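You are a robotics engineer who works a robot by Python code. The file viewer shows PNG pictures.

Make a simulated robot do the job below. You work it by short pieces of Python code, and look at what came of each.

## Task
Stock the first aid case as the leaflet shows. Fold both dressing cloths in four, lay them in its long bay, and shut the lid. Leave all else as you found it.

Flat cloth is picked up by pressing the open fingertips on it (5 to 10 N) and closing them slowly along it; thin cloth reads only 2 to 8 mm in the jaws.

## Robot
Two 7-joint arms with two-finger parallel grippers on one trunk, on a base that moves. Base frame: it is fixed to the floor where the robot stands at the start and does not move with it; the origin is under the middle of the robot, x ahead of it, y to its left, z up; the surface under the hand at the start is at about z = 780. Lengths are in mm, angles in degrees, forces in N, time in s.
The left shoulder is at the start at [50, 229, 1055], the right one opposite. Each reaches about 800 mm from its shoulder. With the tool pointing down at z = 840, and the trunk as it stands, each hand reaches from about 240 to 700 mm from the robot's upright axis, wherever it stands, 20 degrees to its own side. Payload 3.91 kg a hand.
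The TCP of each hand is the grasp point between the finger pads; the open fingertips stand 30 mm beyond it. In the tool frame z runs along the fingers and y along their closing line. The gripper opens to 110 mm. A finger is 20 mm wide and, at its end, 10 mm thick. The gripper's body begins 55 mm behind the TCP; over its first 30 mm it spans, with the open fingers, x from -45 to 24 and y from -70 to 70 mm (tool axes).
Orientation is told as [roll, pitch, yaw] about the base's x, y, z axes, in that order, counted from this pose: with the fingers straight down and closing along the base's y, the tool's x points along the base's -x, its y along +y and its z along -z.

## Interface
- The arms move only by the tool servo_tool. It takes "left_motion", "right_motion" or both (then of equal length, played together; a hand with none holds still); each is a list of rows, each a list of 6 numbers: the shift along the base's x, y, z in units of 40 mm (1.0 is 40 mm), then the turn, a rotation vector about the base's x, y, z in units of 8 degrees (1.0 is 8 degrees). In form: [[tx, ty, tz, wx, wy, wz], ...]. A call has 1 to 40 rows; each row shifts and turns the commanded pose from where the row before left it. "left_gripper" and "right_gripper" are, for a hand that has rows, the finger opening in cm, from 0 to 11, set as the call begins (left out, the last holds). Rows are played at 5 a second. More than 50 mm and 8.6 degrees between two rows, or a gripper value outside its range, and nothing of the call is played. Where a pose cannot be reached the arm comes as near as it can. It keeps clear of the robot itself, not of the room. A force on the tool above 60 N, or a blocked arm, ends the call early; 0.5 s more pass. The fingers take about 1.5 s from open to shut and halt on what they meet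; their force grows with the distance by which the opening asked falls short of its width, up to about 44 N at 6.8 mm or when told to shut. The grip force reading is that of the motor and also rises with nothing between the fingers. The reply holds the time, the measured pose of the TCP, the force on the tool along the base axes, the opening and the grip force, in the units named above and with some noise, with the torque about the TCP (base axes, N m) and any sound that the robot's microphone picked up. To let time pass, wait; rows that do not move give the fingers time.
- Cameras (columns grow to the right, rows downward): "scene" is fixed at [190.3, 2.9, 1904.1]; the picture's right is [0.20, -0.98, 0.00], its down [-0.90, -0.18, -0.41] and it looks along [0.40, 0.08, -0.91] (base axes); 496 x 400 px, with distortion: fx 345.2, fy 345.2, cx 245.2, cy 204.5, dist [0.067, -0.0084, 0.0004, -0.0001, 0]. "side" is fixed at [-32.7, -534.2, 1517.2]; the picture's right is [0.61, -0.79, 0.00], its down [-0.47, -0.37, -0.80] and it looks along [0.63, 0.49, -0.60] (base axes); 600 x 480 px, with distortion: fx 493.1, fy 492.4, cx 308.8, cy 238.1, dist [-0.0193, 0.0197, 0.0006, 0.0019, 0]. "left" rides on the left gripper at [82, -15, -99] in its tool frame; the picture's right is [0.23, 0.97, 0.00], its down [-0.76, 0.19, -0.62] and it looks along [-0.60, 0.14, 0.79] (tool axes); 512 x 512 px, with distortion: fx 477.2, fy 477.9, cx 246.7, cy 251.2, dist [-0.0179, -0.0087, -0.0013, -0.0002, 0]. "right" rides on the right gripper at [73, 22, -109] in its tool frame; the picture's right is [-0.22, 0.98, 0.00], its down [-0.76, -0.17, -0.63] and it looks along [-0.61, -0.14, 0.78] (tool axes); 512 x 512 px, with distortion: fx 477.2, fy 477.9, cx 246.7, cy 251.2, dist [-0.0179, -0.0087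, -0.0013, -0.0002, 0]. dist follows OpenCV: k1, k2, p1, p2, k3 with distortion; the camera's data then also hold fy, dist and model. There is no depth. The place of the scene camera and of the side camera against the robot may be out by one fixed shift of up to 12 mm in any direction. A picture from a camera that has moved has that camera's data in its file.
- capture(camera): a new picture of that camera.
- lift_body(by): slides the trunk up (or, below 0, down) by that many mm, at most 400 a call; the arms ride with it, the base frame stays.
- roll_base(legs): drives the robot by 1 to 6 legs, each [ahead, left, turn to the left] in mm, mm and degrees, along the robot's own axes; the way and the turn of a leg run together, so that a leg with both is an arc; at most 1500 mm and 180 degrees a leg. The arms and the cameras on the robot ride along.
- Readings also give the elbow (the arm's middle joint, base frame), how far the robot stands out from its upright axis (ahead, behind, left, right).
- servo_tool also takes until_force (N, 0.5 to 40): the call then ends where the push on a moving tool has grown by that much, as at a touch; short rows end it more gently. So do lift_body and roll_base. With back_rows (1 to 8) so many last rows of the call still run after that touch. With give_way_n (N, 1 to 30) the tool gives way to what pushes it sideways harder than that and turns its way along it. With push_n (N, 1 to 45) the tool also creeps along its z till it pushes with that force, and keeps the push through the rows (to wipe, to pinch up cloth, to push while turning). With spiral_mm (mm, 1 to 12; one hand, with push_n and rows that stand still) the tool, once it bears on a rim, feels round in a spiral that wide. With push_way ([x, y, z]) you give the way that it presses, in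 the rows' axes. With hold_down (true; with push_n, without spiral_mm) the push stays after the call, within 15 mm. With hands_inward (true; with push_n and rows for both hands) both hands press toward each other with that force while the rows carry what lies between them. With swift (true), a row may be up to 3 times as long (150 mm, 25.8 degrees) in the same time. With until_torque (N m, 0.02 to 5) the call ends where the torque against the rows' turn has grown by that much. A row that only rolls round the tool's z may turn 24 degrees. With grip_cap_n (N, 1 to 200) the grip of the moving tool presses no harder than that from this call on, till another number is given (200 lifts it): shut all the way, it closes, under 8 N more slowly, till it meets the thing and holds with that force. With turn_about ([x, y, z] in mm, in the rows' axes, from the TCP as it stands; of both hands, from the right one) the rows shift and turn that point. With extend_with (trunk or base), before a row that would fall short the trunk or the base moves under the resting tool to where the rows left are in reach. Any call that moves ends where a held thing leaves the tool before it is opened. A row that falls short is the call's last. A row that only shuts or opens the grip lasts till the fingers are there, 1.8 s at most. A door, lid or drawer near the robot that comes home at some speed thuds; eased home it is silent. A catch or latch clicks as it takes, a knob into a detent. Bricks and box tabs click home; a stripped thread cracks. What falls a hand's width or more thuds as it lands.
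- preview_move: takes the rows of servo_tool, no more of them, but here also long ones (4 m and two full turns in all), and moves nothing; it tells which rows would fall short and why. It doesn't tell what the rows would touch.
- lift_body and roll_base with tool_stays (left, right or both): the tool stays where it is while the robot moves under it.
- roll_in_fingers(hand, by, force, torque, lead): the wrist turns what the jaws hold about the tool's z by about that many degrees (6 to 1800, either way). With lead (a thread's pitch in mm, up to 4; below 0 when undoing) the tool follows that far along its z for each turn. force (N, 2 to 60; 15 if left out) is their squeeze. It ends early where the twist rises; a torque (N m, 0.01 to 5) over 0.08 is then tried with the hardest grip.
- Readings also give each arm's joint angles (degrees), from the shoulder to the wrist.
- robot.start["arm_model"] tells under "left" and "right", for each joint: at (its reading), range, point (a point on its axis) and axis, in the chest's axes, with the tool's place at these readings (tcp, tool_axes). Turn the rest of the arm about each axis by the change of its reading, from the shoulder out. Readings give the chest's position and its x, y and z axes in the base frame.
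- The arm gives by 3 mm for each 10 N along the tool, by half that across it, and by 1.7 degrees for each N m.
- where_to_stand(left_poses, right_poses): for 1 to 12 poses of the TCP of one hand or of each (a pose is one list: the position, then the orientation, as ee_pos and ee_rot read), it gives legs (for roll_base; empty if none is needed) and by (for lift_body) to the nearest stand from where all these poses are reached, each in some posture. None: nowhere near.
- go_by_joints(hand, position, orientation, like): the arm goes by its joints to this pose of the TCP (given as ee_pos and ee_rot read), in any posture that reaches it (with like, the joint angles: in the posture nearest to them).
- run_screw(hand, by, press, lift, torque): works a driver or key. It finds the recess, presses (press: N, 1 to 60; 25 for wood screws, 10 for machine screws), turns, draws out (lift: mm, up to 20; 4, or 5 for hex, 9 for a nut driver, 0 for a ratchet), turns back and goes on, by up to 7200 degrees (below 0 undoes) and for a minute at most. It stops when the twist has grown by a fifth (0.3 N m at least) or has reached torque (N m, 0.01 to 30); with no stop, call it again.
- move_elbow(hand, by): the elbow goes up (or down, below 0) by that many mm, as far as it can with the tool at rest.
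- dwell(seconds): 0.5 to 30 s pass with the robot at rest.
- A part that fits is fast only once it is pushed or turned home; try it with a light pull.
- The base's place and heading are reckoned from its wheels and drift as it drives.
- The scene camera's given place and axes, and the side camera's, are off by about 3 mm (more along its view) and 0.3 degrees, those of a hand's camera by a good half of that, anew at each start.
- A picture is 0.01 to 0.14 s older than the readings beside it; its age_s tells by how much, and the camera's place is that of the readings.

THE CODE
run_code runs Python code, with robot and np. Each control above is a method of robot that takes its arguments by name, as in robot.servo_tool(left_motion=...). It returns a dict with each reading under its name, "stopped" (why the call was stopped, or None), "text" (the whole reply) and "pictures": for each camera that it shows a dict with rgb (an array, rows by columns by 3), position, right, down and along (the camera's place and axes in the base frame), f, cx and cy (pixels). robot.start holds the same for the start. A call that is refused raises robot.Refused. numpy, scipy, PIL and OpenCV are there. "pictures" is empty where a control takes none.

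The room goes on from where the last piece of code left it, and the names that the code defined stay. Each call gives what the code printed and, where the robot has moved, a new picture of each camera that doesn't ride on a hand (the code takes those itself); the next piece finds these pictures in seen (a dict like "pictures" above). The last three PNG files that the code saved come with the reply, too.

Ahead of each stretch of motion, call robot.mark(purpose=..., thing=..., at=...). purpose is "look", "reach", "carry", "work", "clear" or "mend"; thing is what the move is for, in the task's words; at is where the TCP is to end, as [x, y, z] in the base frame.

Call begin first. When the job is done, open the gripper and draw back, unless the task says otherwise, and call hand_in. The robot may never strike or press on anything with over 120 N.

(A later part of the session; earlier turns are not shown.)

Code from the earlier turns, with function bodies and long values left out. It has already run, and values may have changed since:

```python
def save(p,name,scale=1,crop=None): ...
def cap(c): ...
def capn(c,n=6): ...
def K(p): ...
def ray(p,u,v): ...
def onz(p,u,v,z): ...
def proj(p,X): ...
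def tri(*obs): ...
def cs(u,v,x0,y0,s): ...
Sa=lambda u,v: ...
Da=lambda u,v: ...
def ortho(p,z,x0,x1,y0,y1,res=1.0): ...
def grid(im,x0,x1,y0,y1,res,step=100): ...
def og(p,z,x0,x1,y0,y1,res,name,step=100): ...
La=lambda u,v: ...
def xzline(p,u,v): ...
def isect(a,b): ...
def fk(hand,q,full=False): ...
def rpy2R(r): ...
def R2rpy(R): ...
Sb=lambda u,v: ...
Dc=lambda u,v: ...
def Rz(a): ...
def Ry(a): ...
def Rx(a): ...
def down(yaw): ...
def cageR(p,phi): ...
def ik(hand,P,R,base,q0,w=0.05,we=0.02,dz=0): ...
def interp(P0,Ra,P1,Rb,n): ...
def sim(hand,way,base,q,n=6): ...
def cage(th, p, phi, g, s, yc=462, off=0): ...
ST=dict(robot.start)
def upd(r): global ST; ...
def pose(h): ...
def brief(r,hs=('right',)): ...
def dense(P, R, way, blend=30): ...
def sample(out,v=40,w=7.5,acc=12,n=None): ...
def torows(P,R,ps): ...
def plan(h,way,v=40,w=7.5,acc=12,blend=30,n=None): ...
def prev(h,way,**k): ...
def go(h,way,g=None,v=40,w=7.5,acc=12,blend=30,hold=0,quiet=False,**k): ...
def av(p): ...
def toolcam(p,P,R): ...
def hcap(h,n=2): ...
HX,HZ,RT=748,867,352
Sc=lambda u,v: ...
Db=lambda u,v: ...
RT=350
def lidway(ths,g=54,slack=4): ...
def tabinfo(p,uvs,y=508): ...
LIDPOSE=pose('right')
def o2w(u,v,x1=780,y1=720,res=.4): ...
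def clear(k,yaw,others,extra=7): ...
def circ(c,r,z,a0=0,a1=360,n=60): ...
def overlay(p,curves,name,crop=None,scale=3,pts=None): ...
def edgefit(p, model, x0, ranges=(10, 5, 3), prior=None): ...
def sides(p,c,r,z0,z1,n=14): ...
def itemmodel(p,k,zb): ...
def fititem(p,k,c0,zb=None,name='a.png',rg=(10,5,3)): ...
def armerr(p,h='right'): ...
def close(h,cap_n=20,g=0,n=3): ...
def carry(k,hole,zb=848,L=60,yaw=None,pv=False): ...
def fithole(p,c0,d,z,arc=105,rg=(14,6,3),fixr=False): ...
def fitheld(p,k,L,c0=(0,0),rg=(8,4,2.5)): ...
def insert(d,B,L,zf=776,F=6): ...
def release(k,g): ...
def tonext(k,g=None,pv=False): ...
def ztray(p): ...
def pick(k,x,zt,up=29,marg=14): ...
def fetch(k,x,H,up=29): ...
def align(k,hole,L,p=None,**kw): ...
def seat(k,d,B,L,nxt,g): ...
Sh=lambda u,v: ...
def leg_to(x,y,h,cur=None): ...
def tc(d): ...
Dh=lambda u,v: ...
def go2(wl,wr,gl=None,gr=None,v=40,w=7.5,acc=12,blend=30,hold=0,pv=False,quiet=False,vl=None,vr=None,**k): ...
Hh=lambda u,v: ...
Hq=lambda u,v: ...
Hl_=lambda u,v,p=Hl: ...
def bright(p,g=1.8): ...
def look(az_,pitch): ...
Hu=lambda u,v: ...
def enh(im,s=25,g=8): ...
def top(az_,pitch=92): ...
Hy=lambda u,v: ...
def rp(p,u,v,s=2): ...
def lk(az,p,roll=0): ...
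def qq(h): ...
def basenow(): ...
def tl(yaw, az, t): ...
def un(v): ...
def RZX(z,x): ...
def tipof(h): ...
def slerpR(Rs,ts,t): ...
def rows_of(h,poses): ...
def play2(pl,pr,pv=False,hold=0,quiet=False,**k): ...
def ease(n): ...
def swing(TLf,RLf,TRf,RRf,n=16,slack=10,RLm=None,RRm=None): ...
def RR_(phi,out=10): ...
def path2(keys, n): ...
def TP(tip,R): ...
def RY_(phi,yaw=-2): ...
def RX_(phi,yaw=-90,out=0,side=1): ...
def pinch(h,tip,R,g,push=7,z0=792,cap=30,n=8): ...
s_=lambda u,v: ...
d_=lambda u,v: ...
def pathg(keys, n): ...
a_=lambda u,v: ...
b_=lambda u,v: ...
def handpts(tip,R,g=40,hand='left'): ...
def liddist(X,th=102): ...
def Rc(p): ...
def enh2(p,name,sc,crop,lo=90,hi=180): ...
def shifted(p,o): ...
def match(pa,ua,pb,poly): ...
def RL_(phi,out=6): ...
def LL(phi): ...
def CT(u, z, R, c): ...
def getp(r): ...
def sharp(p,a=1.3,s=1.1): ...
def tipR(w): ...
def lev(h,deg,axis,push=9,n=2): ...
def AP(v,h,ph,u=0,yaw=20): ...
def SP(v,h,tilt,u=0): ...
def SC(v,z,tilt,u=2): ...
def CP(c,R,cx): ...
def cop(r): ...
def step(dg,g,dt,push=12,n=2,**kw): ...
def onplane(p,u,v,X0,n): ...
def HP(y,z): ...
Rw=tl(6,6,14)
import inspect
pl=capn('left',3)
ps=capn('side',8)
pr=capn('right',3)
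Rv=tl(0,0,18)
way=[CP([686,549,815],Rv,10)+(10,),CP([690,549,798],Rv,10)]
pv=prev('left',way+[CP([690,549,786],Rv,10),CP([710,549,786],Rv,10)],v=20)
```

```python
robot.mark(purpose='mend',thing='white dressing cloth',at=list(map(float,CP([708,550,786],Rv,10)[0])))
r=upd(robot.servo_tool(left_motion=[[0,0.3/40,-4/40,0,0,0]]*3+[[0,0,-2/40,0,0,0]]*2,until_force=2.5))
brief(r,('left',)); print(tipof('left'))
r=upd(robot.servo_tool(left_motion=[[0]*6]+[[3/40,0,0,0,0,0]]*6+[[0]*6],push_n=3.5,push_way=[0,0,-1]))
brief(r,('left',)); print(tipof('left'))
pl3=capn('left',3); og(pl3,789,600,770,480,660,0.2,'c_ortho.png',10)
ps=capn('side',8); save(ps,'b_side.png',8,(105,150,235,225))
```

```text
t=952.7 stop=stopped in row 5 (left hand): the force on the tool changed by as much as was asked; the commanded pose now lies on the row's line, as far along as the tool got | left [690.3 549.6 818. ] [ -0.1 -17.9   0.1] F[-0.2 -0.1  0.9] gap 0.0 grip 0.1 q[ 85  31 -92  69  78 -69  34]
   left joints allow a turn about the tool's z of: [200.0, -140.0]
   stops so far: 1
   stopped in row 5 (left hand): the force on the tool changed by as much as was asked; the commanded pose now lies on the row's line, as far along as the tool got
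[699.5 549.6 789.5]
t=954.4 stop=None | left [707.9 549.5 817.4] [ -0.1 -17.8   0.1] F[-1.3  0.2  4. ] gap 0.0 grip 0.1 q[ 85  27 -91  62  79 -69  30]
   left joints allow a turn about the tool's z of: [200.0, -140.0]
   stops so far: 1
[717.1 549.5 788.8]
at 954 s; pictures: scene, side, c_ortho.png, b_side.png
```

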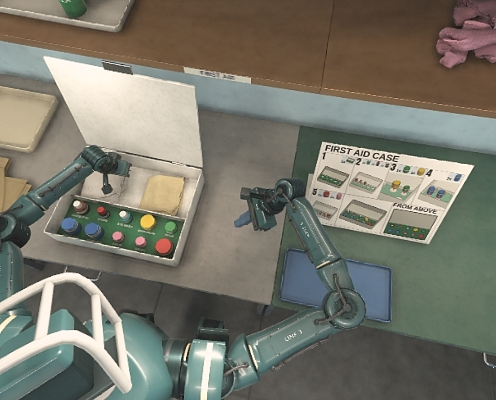

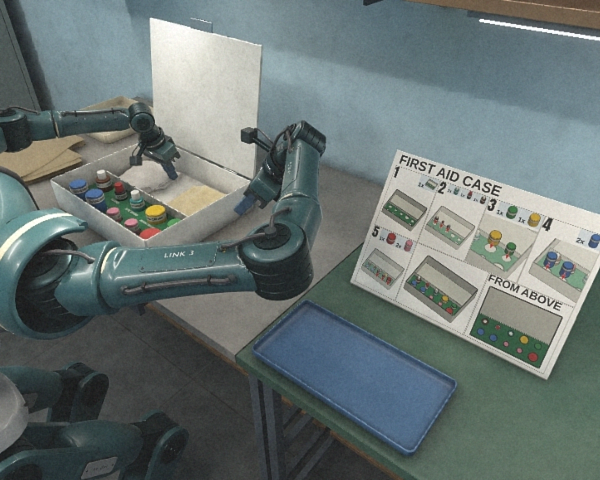

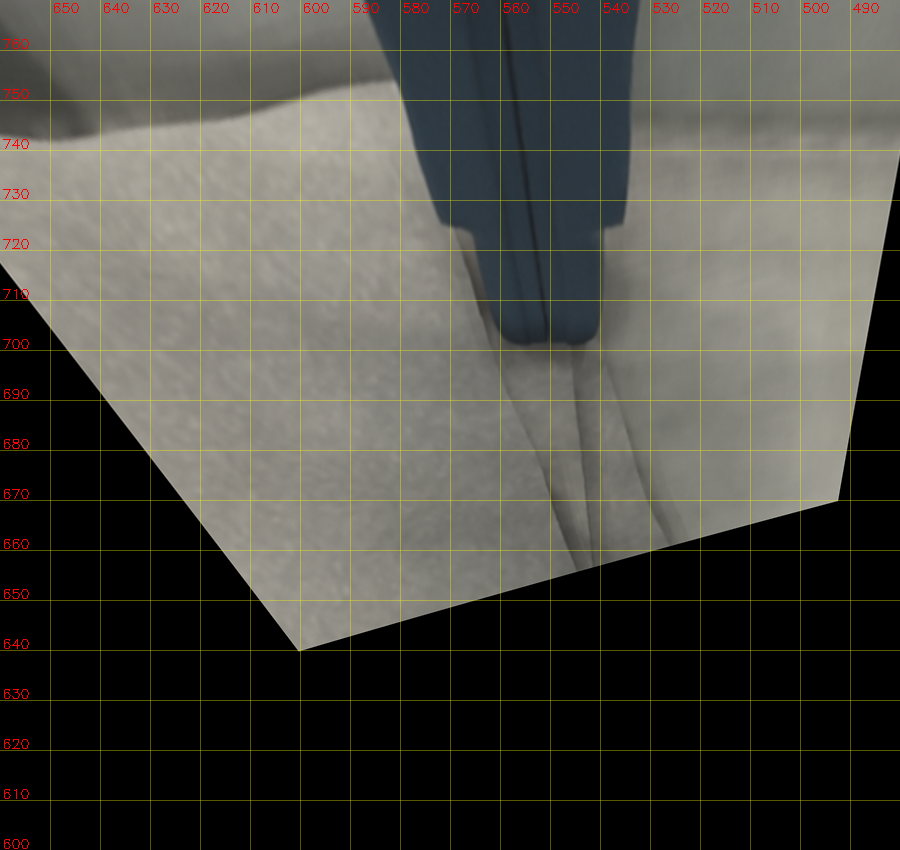

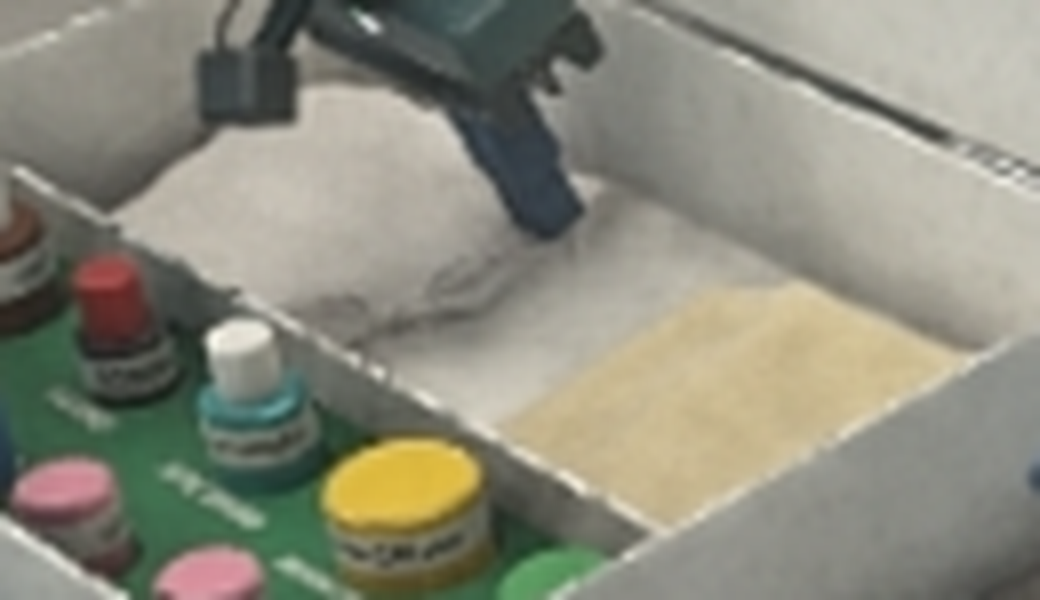

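```python
R2=tl(0,0,6)
way=[CP([707,549.5,812],Rv,10)+(12,),CP([660,555,880],tl(0,0,10),10)+(30,),CP([610,570,925],R2,10)]
pv=prev('left',way,v=35)
if 'every row' in pv['text']:
    robot.mark(purpose='clear',thing='white dressing cloth',at=list(map(float,way[-1][0])))
    r=go('left',way,v=35)
    pl4=capn('left',4); og(pl4,789,550,770,480,700,0.22,'c_ortho.png',20); save(pl4,'c_left.png',2)
    ps=capn('side',8); save(ps,'b_side.png',8,(105,150,235,225))
```

```text
8 every row is in reach
t=956.5 stop=None | left [617.1 570.4 954.7] [-0.1 -6.6 -0.1] F[1.  0.  0.1] gap 0.0 grip 0.2 q[ 98  38 -86  79  91 -94  34]
   left joints allow a turn about the tool's z of: [200.0, -140.0]
   stops so far: 1
at 956 s; pictures: scene, side, c_ortho.png, c_left.png, b_side.png
```

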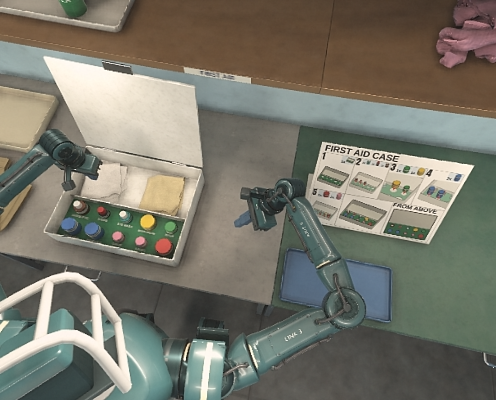

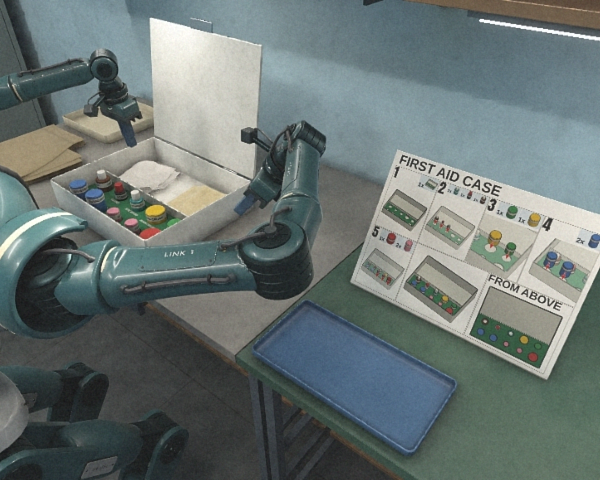

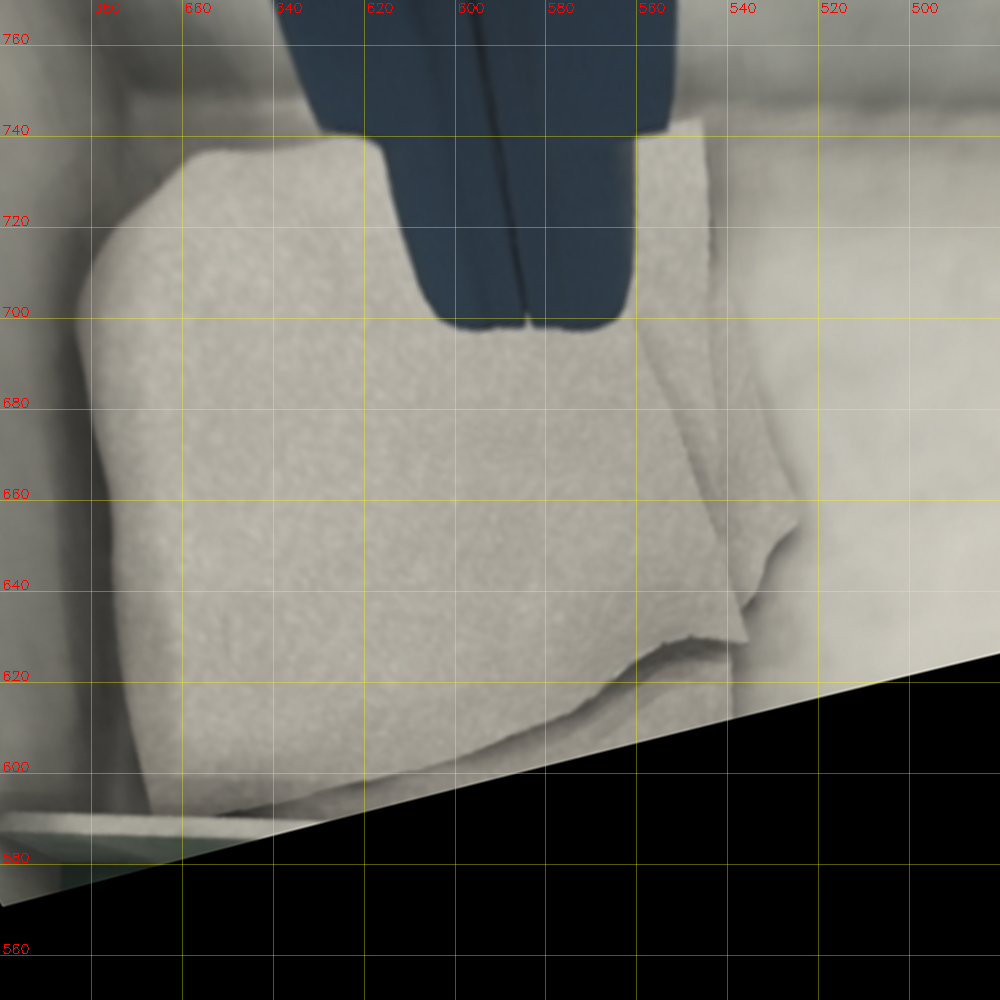

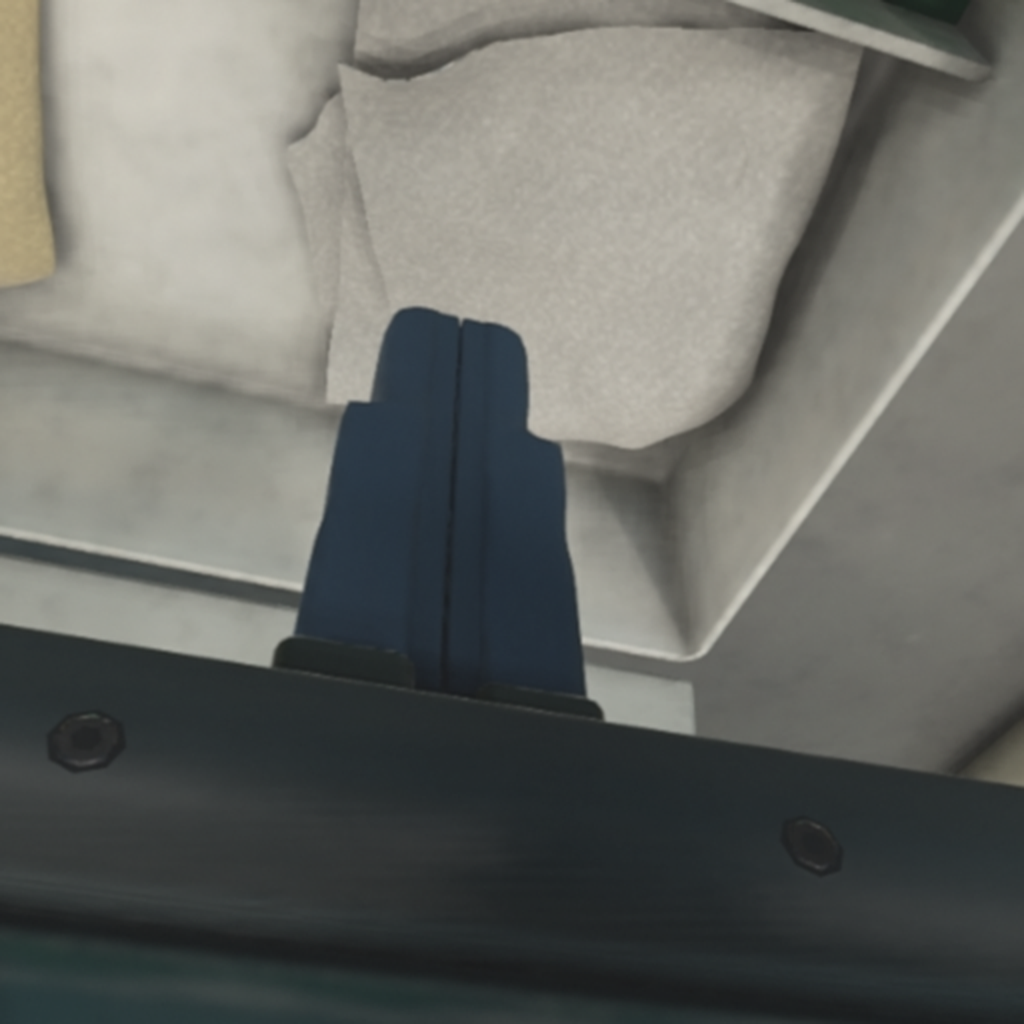

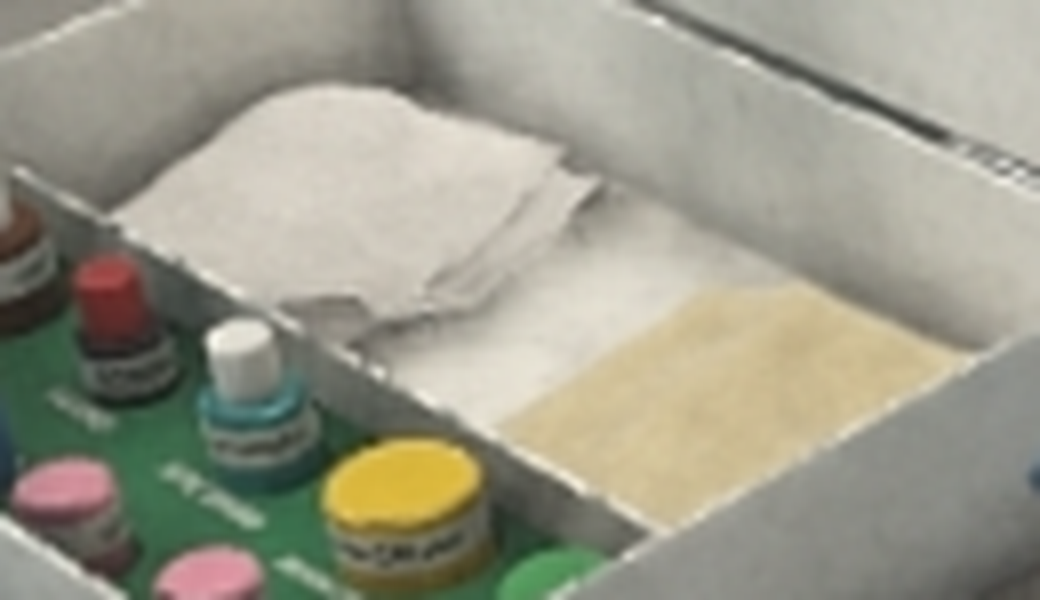

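```python
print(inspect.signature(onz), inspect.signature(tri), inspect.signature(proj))
print('rim corner',onz(pl4,350,327.5,868))
print('E side',onz(ps,105+355/8,150+345/8,797),'C side',onz(ps,105+400/8,150+318/8,800),'A kink',onz(ps,105+480/8,150+308/8,797))
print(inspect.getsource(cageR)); print(LIDPOSE)
print({k:v for k,v in ST.items() if 'elbow' in k or 'stand' in k})
print(leg_to(80,326,24.6), qq('right'), qq('left'))
for th,(P_,R_) in zip([110,105,102,100,95,90,80,70,60,50],lidway([110,105,102,100,95,90,80,70,60,50])):
    print(th,np.round(P_),np.round(P_+30*R_[:,2]),np.round(R_[:,2],2),np.round(R_[:,1],2),np.round(R_[:,0],2))
print(HX,HZ,RT)
```

```text
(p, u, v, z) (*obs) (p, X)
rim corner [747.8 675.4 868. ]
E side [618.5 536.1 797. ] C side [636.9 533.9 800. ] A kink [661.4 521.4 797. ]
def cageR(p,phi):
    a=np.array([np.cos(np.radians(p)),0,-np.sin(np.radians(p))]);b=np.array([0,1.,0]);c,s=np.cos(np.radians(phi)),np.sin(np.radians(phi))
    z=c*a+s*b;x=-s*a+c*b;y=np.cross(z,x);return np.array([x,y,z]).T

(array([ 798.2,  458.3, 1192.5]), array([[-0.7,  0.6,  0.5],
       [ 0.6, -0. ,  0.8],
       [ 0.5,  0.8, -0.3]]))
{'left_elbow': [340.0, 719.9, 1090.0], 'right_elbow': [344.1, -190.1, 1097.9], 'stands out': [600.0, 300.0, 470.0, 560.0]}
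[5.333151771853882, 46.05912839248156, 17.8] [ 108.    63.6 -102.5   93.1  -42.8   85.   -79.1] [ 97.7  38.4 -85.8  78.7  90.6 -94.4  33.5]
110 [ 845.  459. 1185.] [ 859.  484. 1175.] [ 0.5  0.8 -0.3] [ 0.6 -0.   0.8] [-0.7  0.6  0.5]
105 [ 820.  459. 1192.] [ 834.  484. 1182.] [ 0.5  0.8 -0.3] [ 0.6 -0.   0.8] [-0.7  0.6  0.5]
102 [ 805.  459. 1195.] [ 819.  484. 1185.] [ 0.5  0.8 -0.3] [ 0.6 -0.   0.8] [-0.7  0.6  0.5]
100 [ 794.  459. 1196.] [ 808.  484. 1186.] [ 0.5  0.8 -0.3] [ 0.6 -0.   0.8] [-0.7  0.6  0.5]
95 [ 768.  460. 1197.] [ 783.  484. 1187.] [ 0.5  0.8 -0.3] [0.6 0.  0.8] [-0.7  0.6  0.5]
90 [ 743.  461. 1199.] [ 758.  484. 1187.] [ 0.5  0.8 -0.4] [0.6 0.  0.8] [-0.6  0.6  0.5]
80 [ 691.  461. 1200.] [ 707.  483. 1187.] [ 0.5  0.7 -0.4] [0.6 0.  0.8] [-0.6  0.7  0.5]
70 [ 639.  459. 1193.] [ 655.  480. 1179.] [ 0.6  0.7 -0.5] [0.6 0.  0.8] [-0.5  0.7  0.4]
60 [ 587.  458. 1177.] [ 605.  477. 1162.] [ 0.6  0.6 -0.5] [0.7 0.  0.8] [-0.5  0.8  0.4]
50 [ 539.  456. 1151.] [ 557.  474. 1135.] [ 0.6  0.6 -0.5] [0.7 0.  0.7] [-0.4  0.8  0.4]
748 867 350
at 956 s; pictures: none, as the robot has not moved
```

```python
robot.mark(purpose='reach',thing='lid of the first aid case',at=[800.,459.,1194.])
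r=upd(robot.roll_base(legs=[leg_to(80,326,24.6)]))
brief(r,('left','right')); print(basenow())
pr=capn('right',3); save(pr,'d_right.png',2)
pl5=capn('left',3); save(pl5,'d_left.png',1.5)
```

```text
t=958.1 stop=None | left [498.4 761.9 954.6] [-0.1 -6.5 17.3] F[0.9 0.2 0.3] gap 0.0 grip 0.0 q[ 98  38 -86  79  91 -94  33] | right [580.7 272.8 972.4] [  0.2  39.9 -48.4] F[-1.1 -0.5  2.3] gap 0.0 grip 4.6 q[ 108   64 -102   93  -43   85  -79]
   stops so far: 1
(79.2, 326.7, 24.1, 1054.6)
at 958 s; pictures: scene, side, d_right.png, d_left.png
```

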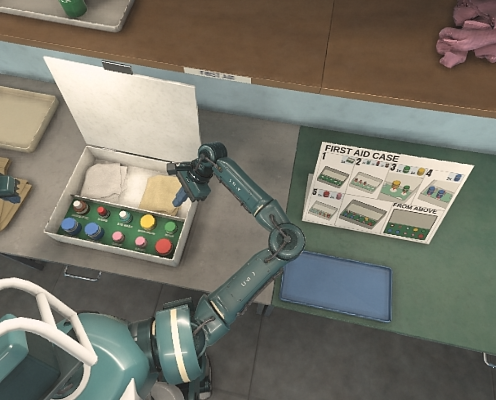

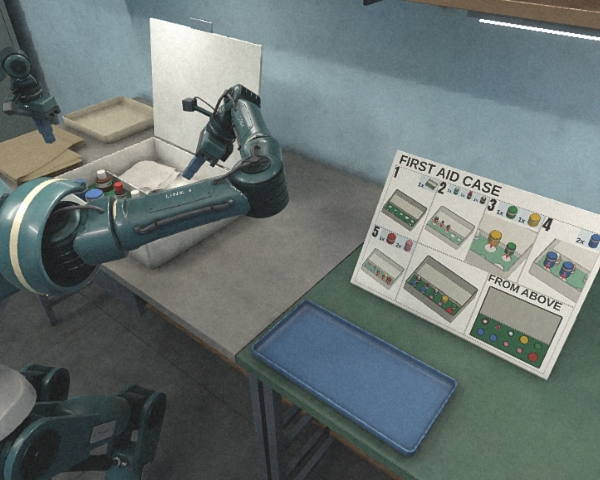

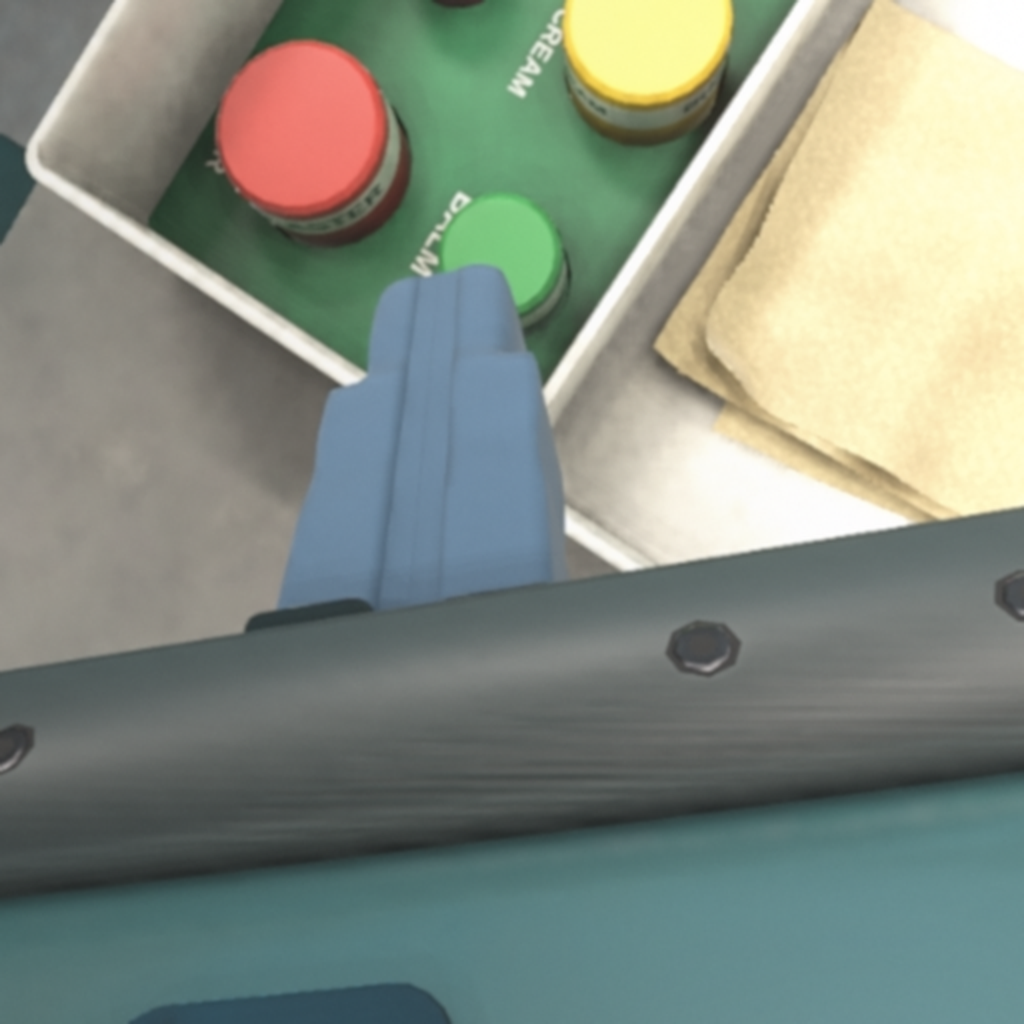

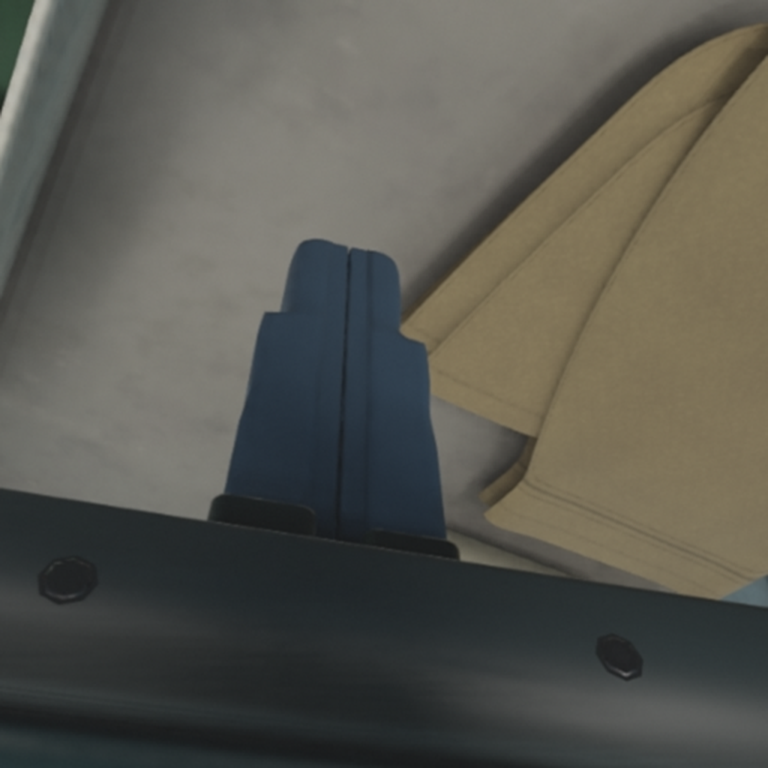

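```python
print('rim front right outer corner',onz(pr,13,83,868))
og(pr,787,560,720,250,450,0.22,'d_ortho.png',20)
pc=capn('scene',8); save(pc,'d_scene.png',6,(40,135,215,275))
Pc,Rcg=lidway([101.5])[0]
PRE=(Pc-65*av(35),Rcg)
print(np.round(PRE[0]),np.round(Pc))
P0_,R0_=pose('right')
from scipy.spatial.transform import Rotation as Rot_
print('rot',np.degrees(Rot_.from_matrix(Rcg@R0_.T).magnitude()))
q_=sim('right',[PRE,(Pc,Rcg)]+lidway([95,90,80,70,60,50])+[cage(40,42,33,80,31,472),cage(30,43,30,80,29,472),cage(20,44,27,80,27,472),cage(10,45,23,80,25,472),cage(0,45,20,80,22,472),cage(0,45,20,80,22,472,off=7)],basenow(),qq('right'))
```

```text
rim front right outer corner [423.9 268.9 868. ]
[ 749.  459. 1232.] [ 802.  459. 1195.]
rot 64.76977232275338
[ 749.  459. 1232.] 0 [120.  36. -95.  68. -69.  40. -64.] elb [ 495.   78. 1183.] wr [ 659.  304. 1295.]
[ 802.  459. 1195.] 0 [111.  32. -90.  55. -64.  41. -77.] elb [ 511.  106. 1154.] wr [ 713.  304. 1258.]
[ 768.  460. 1197.] 0 [115.  36. -93.  67. -73.  39. -63.] elb [ 504.   83. 1164.] wr [ 675.  308. 1264.]
[ 743.  461. 1199.] 0 [116.  38. -92.  74. -82.  41. -52.] elb [ 500.   71. 1167.] wr [ 646.  313. 1270.]
[ 691.  461. 1200.] 0 [118.  41. -90.  87. -94.  48. -34.] elb [ 494.   57. 1173.] wr [ 589.  321. 1279.]
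[ 639.  459. 1193.] 0 [ 118.   42.  -85.   98. -101.   58.  -21.] elb [ 492.   51. 1172.] wr [ 532.  329. 1280.]
[ 587.  458. 1177.] 0 [ 117.   41.  -80.  108. -107.   68.  -10.] elb [ 495.   55. 1169.] wr [ 477.  336. 1272.]
[ 539.  456. 1151.] 0 [ 113.   39.  -75.  117. -110.   79.    0.] elb [ 503.   70. 1160.] wr [ 425.  345. 1254.]
[ 507.  456. 1121.] 0 [ 109.   35.  -72.  124. -115.   88.    7.] elb [ 512.   91. 1145.] wr [ 388.  352. 1228.]
[ 471.  457. 1073.] 0 [ 103.   30.  -72.  131. -120.   97.   17.] elb [ 521.  123. 1122.] wr [ 350.  362. 1185.]
[ 444.  458. 1018.] 0 [  97.   24.  -77.  135. -126.  103.   26.] elb [ 526.  155. 1096.] wr [ 322.  372. 1136.]
[427. 460. 961.] 0 [  92.   19.  -85.  136. -132.  107.   33.] elb [ 525.  184. 1069.] wr [ 303.  386. 1084.]
[419. 462. 902.] 0 [  88.   16.  -94.  135. -140.  108.   39.] elb [ 522.  202. 1041.] wr [ 293.  397. 1028.]
[415. 462. 897.] 0 [  87.   15.  -95.  135. -140.  108.   40.] elb [ 521.  207. 1039.] wr [ 288.  397. 1023.]
at 958 s; pictures: d_ortho.png, d_scene.png
```

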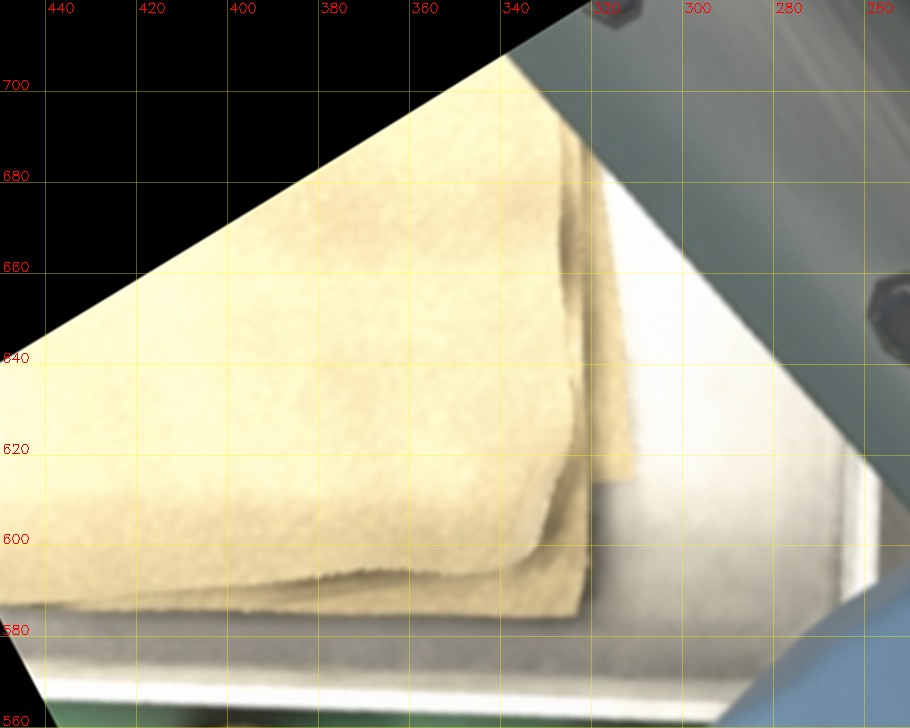

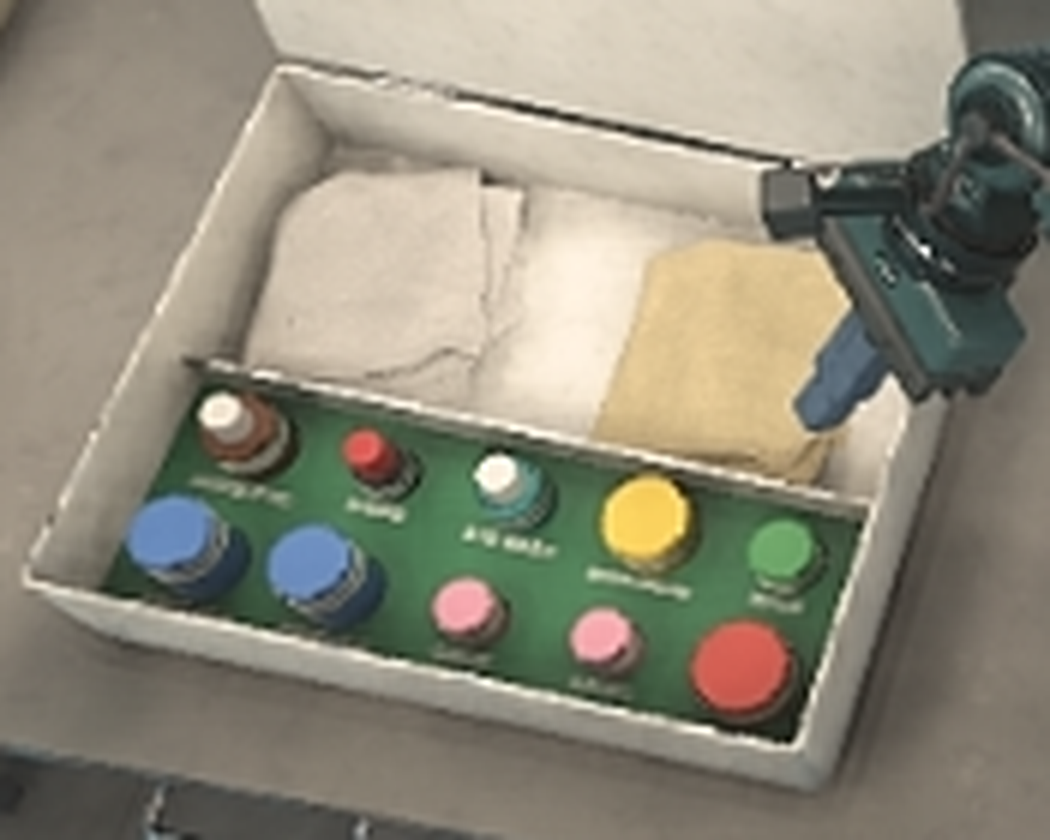

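```python
PRE=(Pc+np.array([-58,-12,16.]),Rcg)
P0_,R0_=pose('right')
for p_,r_ in list(interp(P0_,R0_,PRE[0],PRE[1],8))+list(interp(PRE[0],PRE[1],Pc,Rcg,3)):
    X_=handpts(p_+30*r_[:,2],r_,96,'right')
    print(np.round(p_),liddist(X_),'zmax',round(X_[:,2].max()),'zmax x>680',round(X_[X_[:,0]>680][:,2].max()) if (X_[:,0]>680).any() else None)
PL_,RL_=pose('left')
LP=(np.array([405,785,985.]),Rz(10)@RL_)
q_=sim('left',[LP],basenow(),qq('left'))
pv=go2([LP],[PRE],pv=True,v=45)
```

```text
[ 601.  295. 1002.] (75, 98, 966) zmax 1222 zmax x>680 1211
[ 622.  316. 1032.] (73, 121, 989) zmax 1249 zmax x>680 1241
[ 642.  338. 1062.] (67, 145, 1013) zmax 1272 zmax x>680 1267
[ 662.  360. 1092.] (61, 170, 1038) zmax 1292 zmax x>680 1276
[ 683.  382. 1122.] (56, 196, 1064) zmax 1307 zmax x>680 1294
[ 703.  404. 1151.] (51, 223, 1091) zmax 1319 zmax x>680 1288
[ 724.  426. 1181.] (40, 252, 1120) zmax 1329 zmax x>680 1293
[ 744.  447. 1211.] (53, 281, 1149) zmax 1339 zmax x>680 1316
[ 763.  451. 1206.] (44, 276, 1144) zmax 1334 zmax x>680 1313
[ 783.  455. 1200.] (27, 271, 1138) zmax 1328 zmax x>680 1316
[ 802.  459. 1195.] (8, 266, 1133) zmax 1323 zmax x>680 1323
[405. 785. 985.] 0 [106.  55. -90.  97.  96. -97.  46.] elb [ 103.  854. 1109.] wr [ 386.  775. 1174.]
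13 every row is in reach
at 958 s; pictures: scene, side
```

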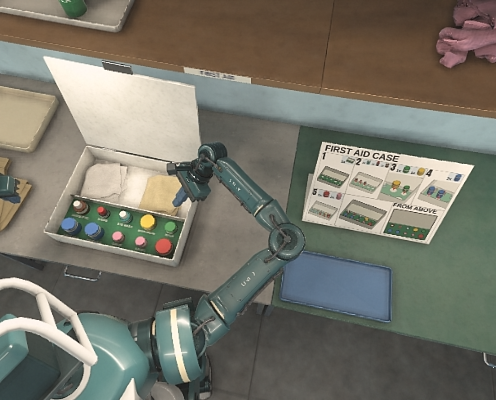

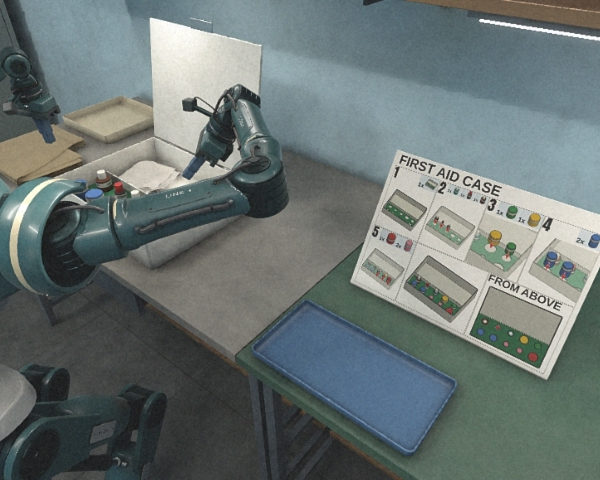

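```python
PRE=(Pc+np.array([-58,-12,13.]),Rcg)
robot.mark(purpose='reach',thing='lid of the first aid case',at=list(map(float,Pc)))
r=go2([LP],[PRE],gl=80,gr=96,v=45)
pr2=capn('right',4); save(pr2,'e_right.png',2)
ps=capn('side',6); save(ps,'e_side.png',6,(130,0,290,110))
```

```text
t=961.8 stop=None | left [405.  783.8 984.4] [-0.2 -6.7 27.1] F[ 0.1 -0.1 -0.2] gap 79.5 grip 0.1 q[ 100   55  -83   97   94 -100   46] | right [ 744.3  446.8 1208.4] [ 68.   27.9 -40.8] F[-1.7 -0.7  3.1] gap 96.3 grip 0.0 q[120  41 -98  74 -70  37 -61]
   left joints allow a turn about the tool's z of: [210.0, -120.0]
   right joints allow a turn about the tool's z of: [280.0, -110.0]
   stops so far: 1
at 962 s; pictures: scene, side, e_right.png, e_side.png
```

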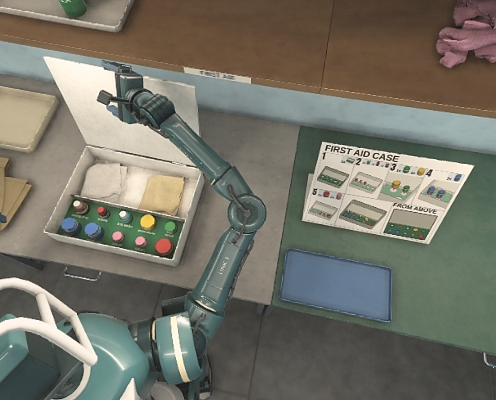

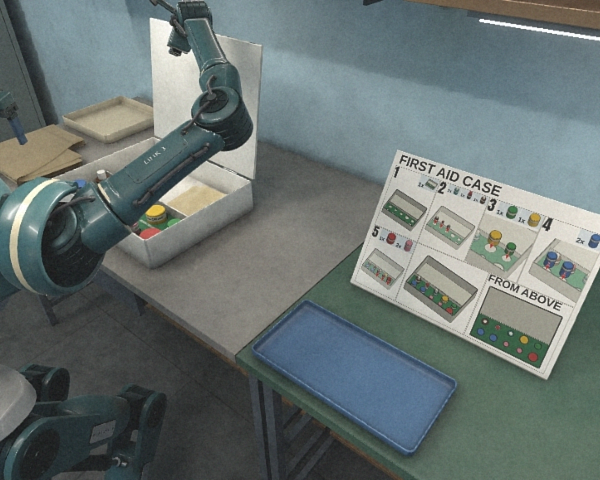

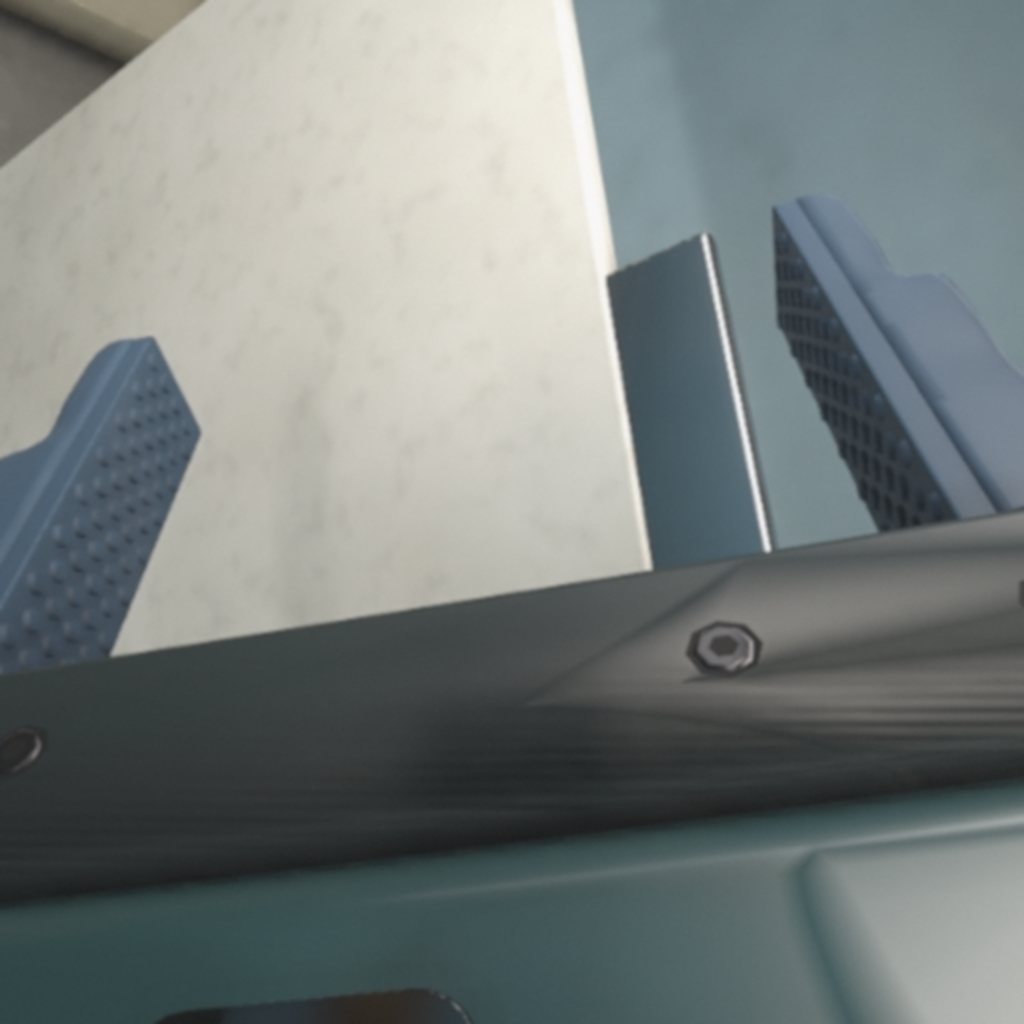

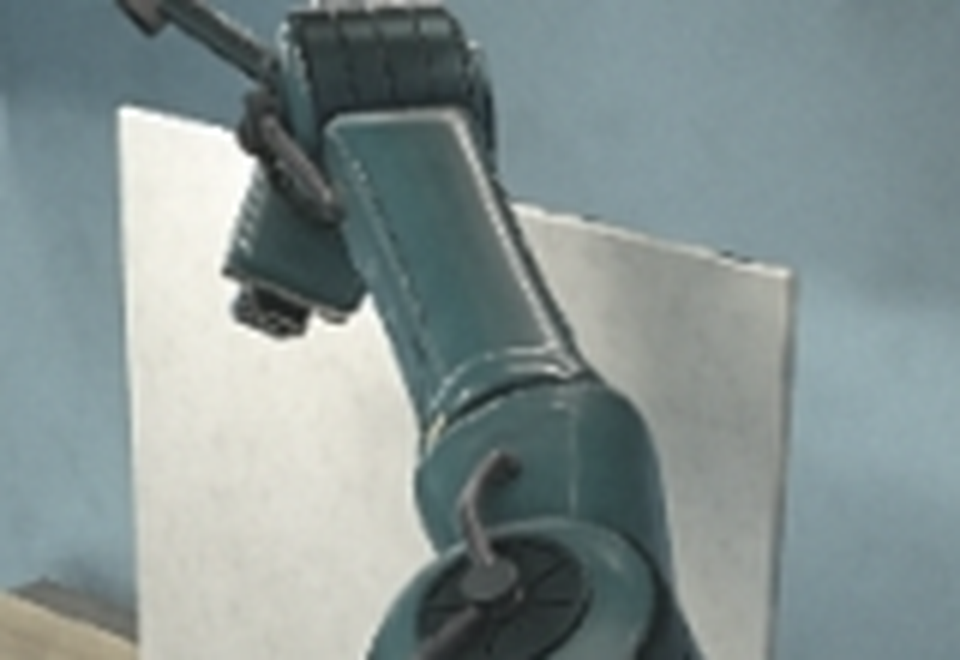

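```python
for z_ in (1198,1203,1208):
    print(z_,'corner',onz(pr2,353,117.5,z_),'edge',onz(pr2,383.5,275,z_))
print('proj',proj(pr2,np.array([824,508,1203.])),proj(pr2,np.array([824,460,1203.])))
for z_ in (1172,1178,1184):
    print(z_,'lid edge',onz(pr2,304,138,z_),onz(pr2,276,0,z_),onz(pr2,322,285,z_))
# lid's left edge: points that lie on y=const
for uv in ((102,0),(0,83)):
    o_=np.array(pr2['position']);d_=onz(pr2,uv[0],uv[1],1000)-o_
    t=np.radians(102);n_=np.array([np.sin(t),0,np.cos(t)]);k_=((np.array([748,0,867.])-o_)@n_)/(d_@n_);print('left edge',o_+k_*d_)
print(pr2['position'])
```

```text
1198 corner [ 842.1  517.2 1198. ] edge [ 839.2  440.5 1198. ]
1203 corner [ 832.4  511.1 1203. ] edge [ 829.6  438.5 1203. ]
1208 corner [ 822.7  504.9 1208. ] edge [ 820.1  436.4 1208. ]
proj [343.7 117.7] [365.5 222.1]
1172 lid edge [ 837.7  517.9 1172. ] [ 834.9  602.2 1172. ] [ 831.2  442.1 1172. ]
1178 lid edge [ 828.7  512.1 1178. ] [ 826.1  592.2 1178. ] [ 822.6  440.1 1178. ]
1184 lid edge [ 819.8  506.3 1184. ] [ 817.3  582.2 1184. ] [ 814.   438.1 1184. ]
left edge [ 790.5  658.9 1066.8]
left edge [765.7 655.1 950.4]
[ 657.8  401.2 1292.7]
at 962 s; pictures: none, as the robot has not moved
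```

```python
og(pr,868,400,620,240,420,0.2,'f_ortho.png',10)
og(pl5,868,400,620,640,800,0.2,'f_ortho2.png',10)
pc=capn('scene',8)
og(pc,877,380,800,220,720,0.5,'f_ortho3.png',50)
```

```text
at 962 s; pictures: f_ortho.png, f_ortho2.png, f_ortho3.png
```

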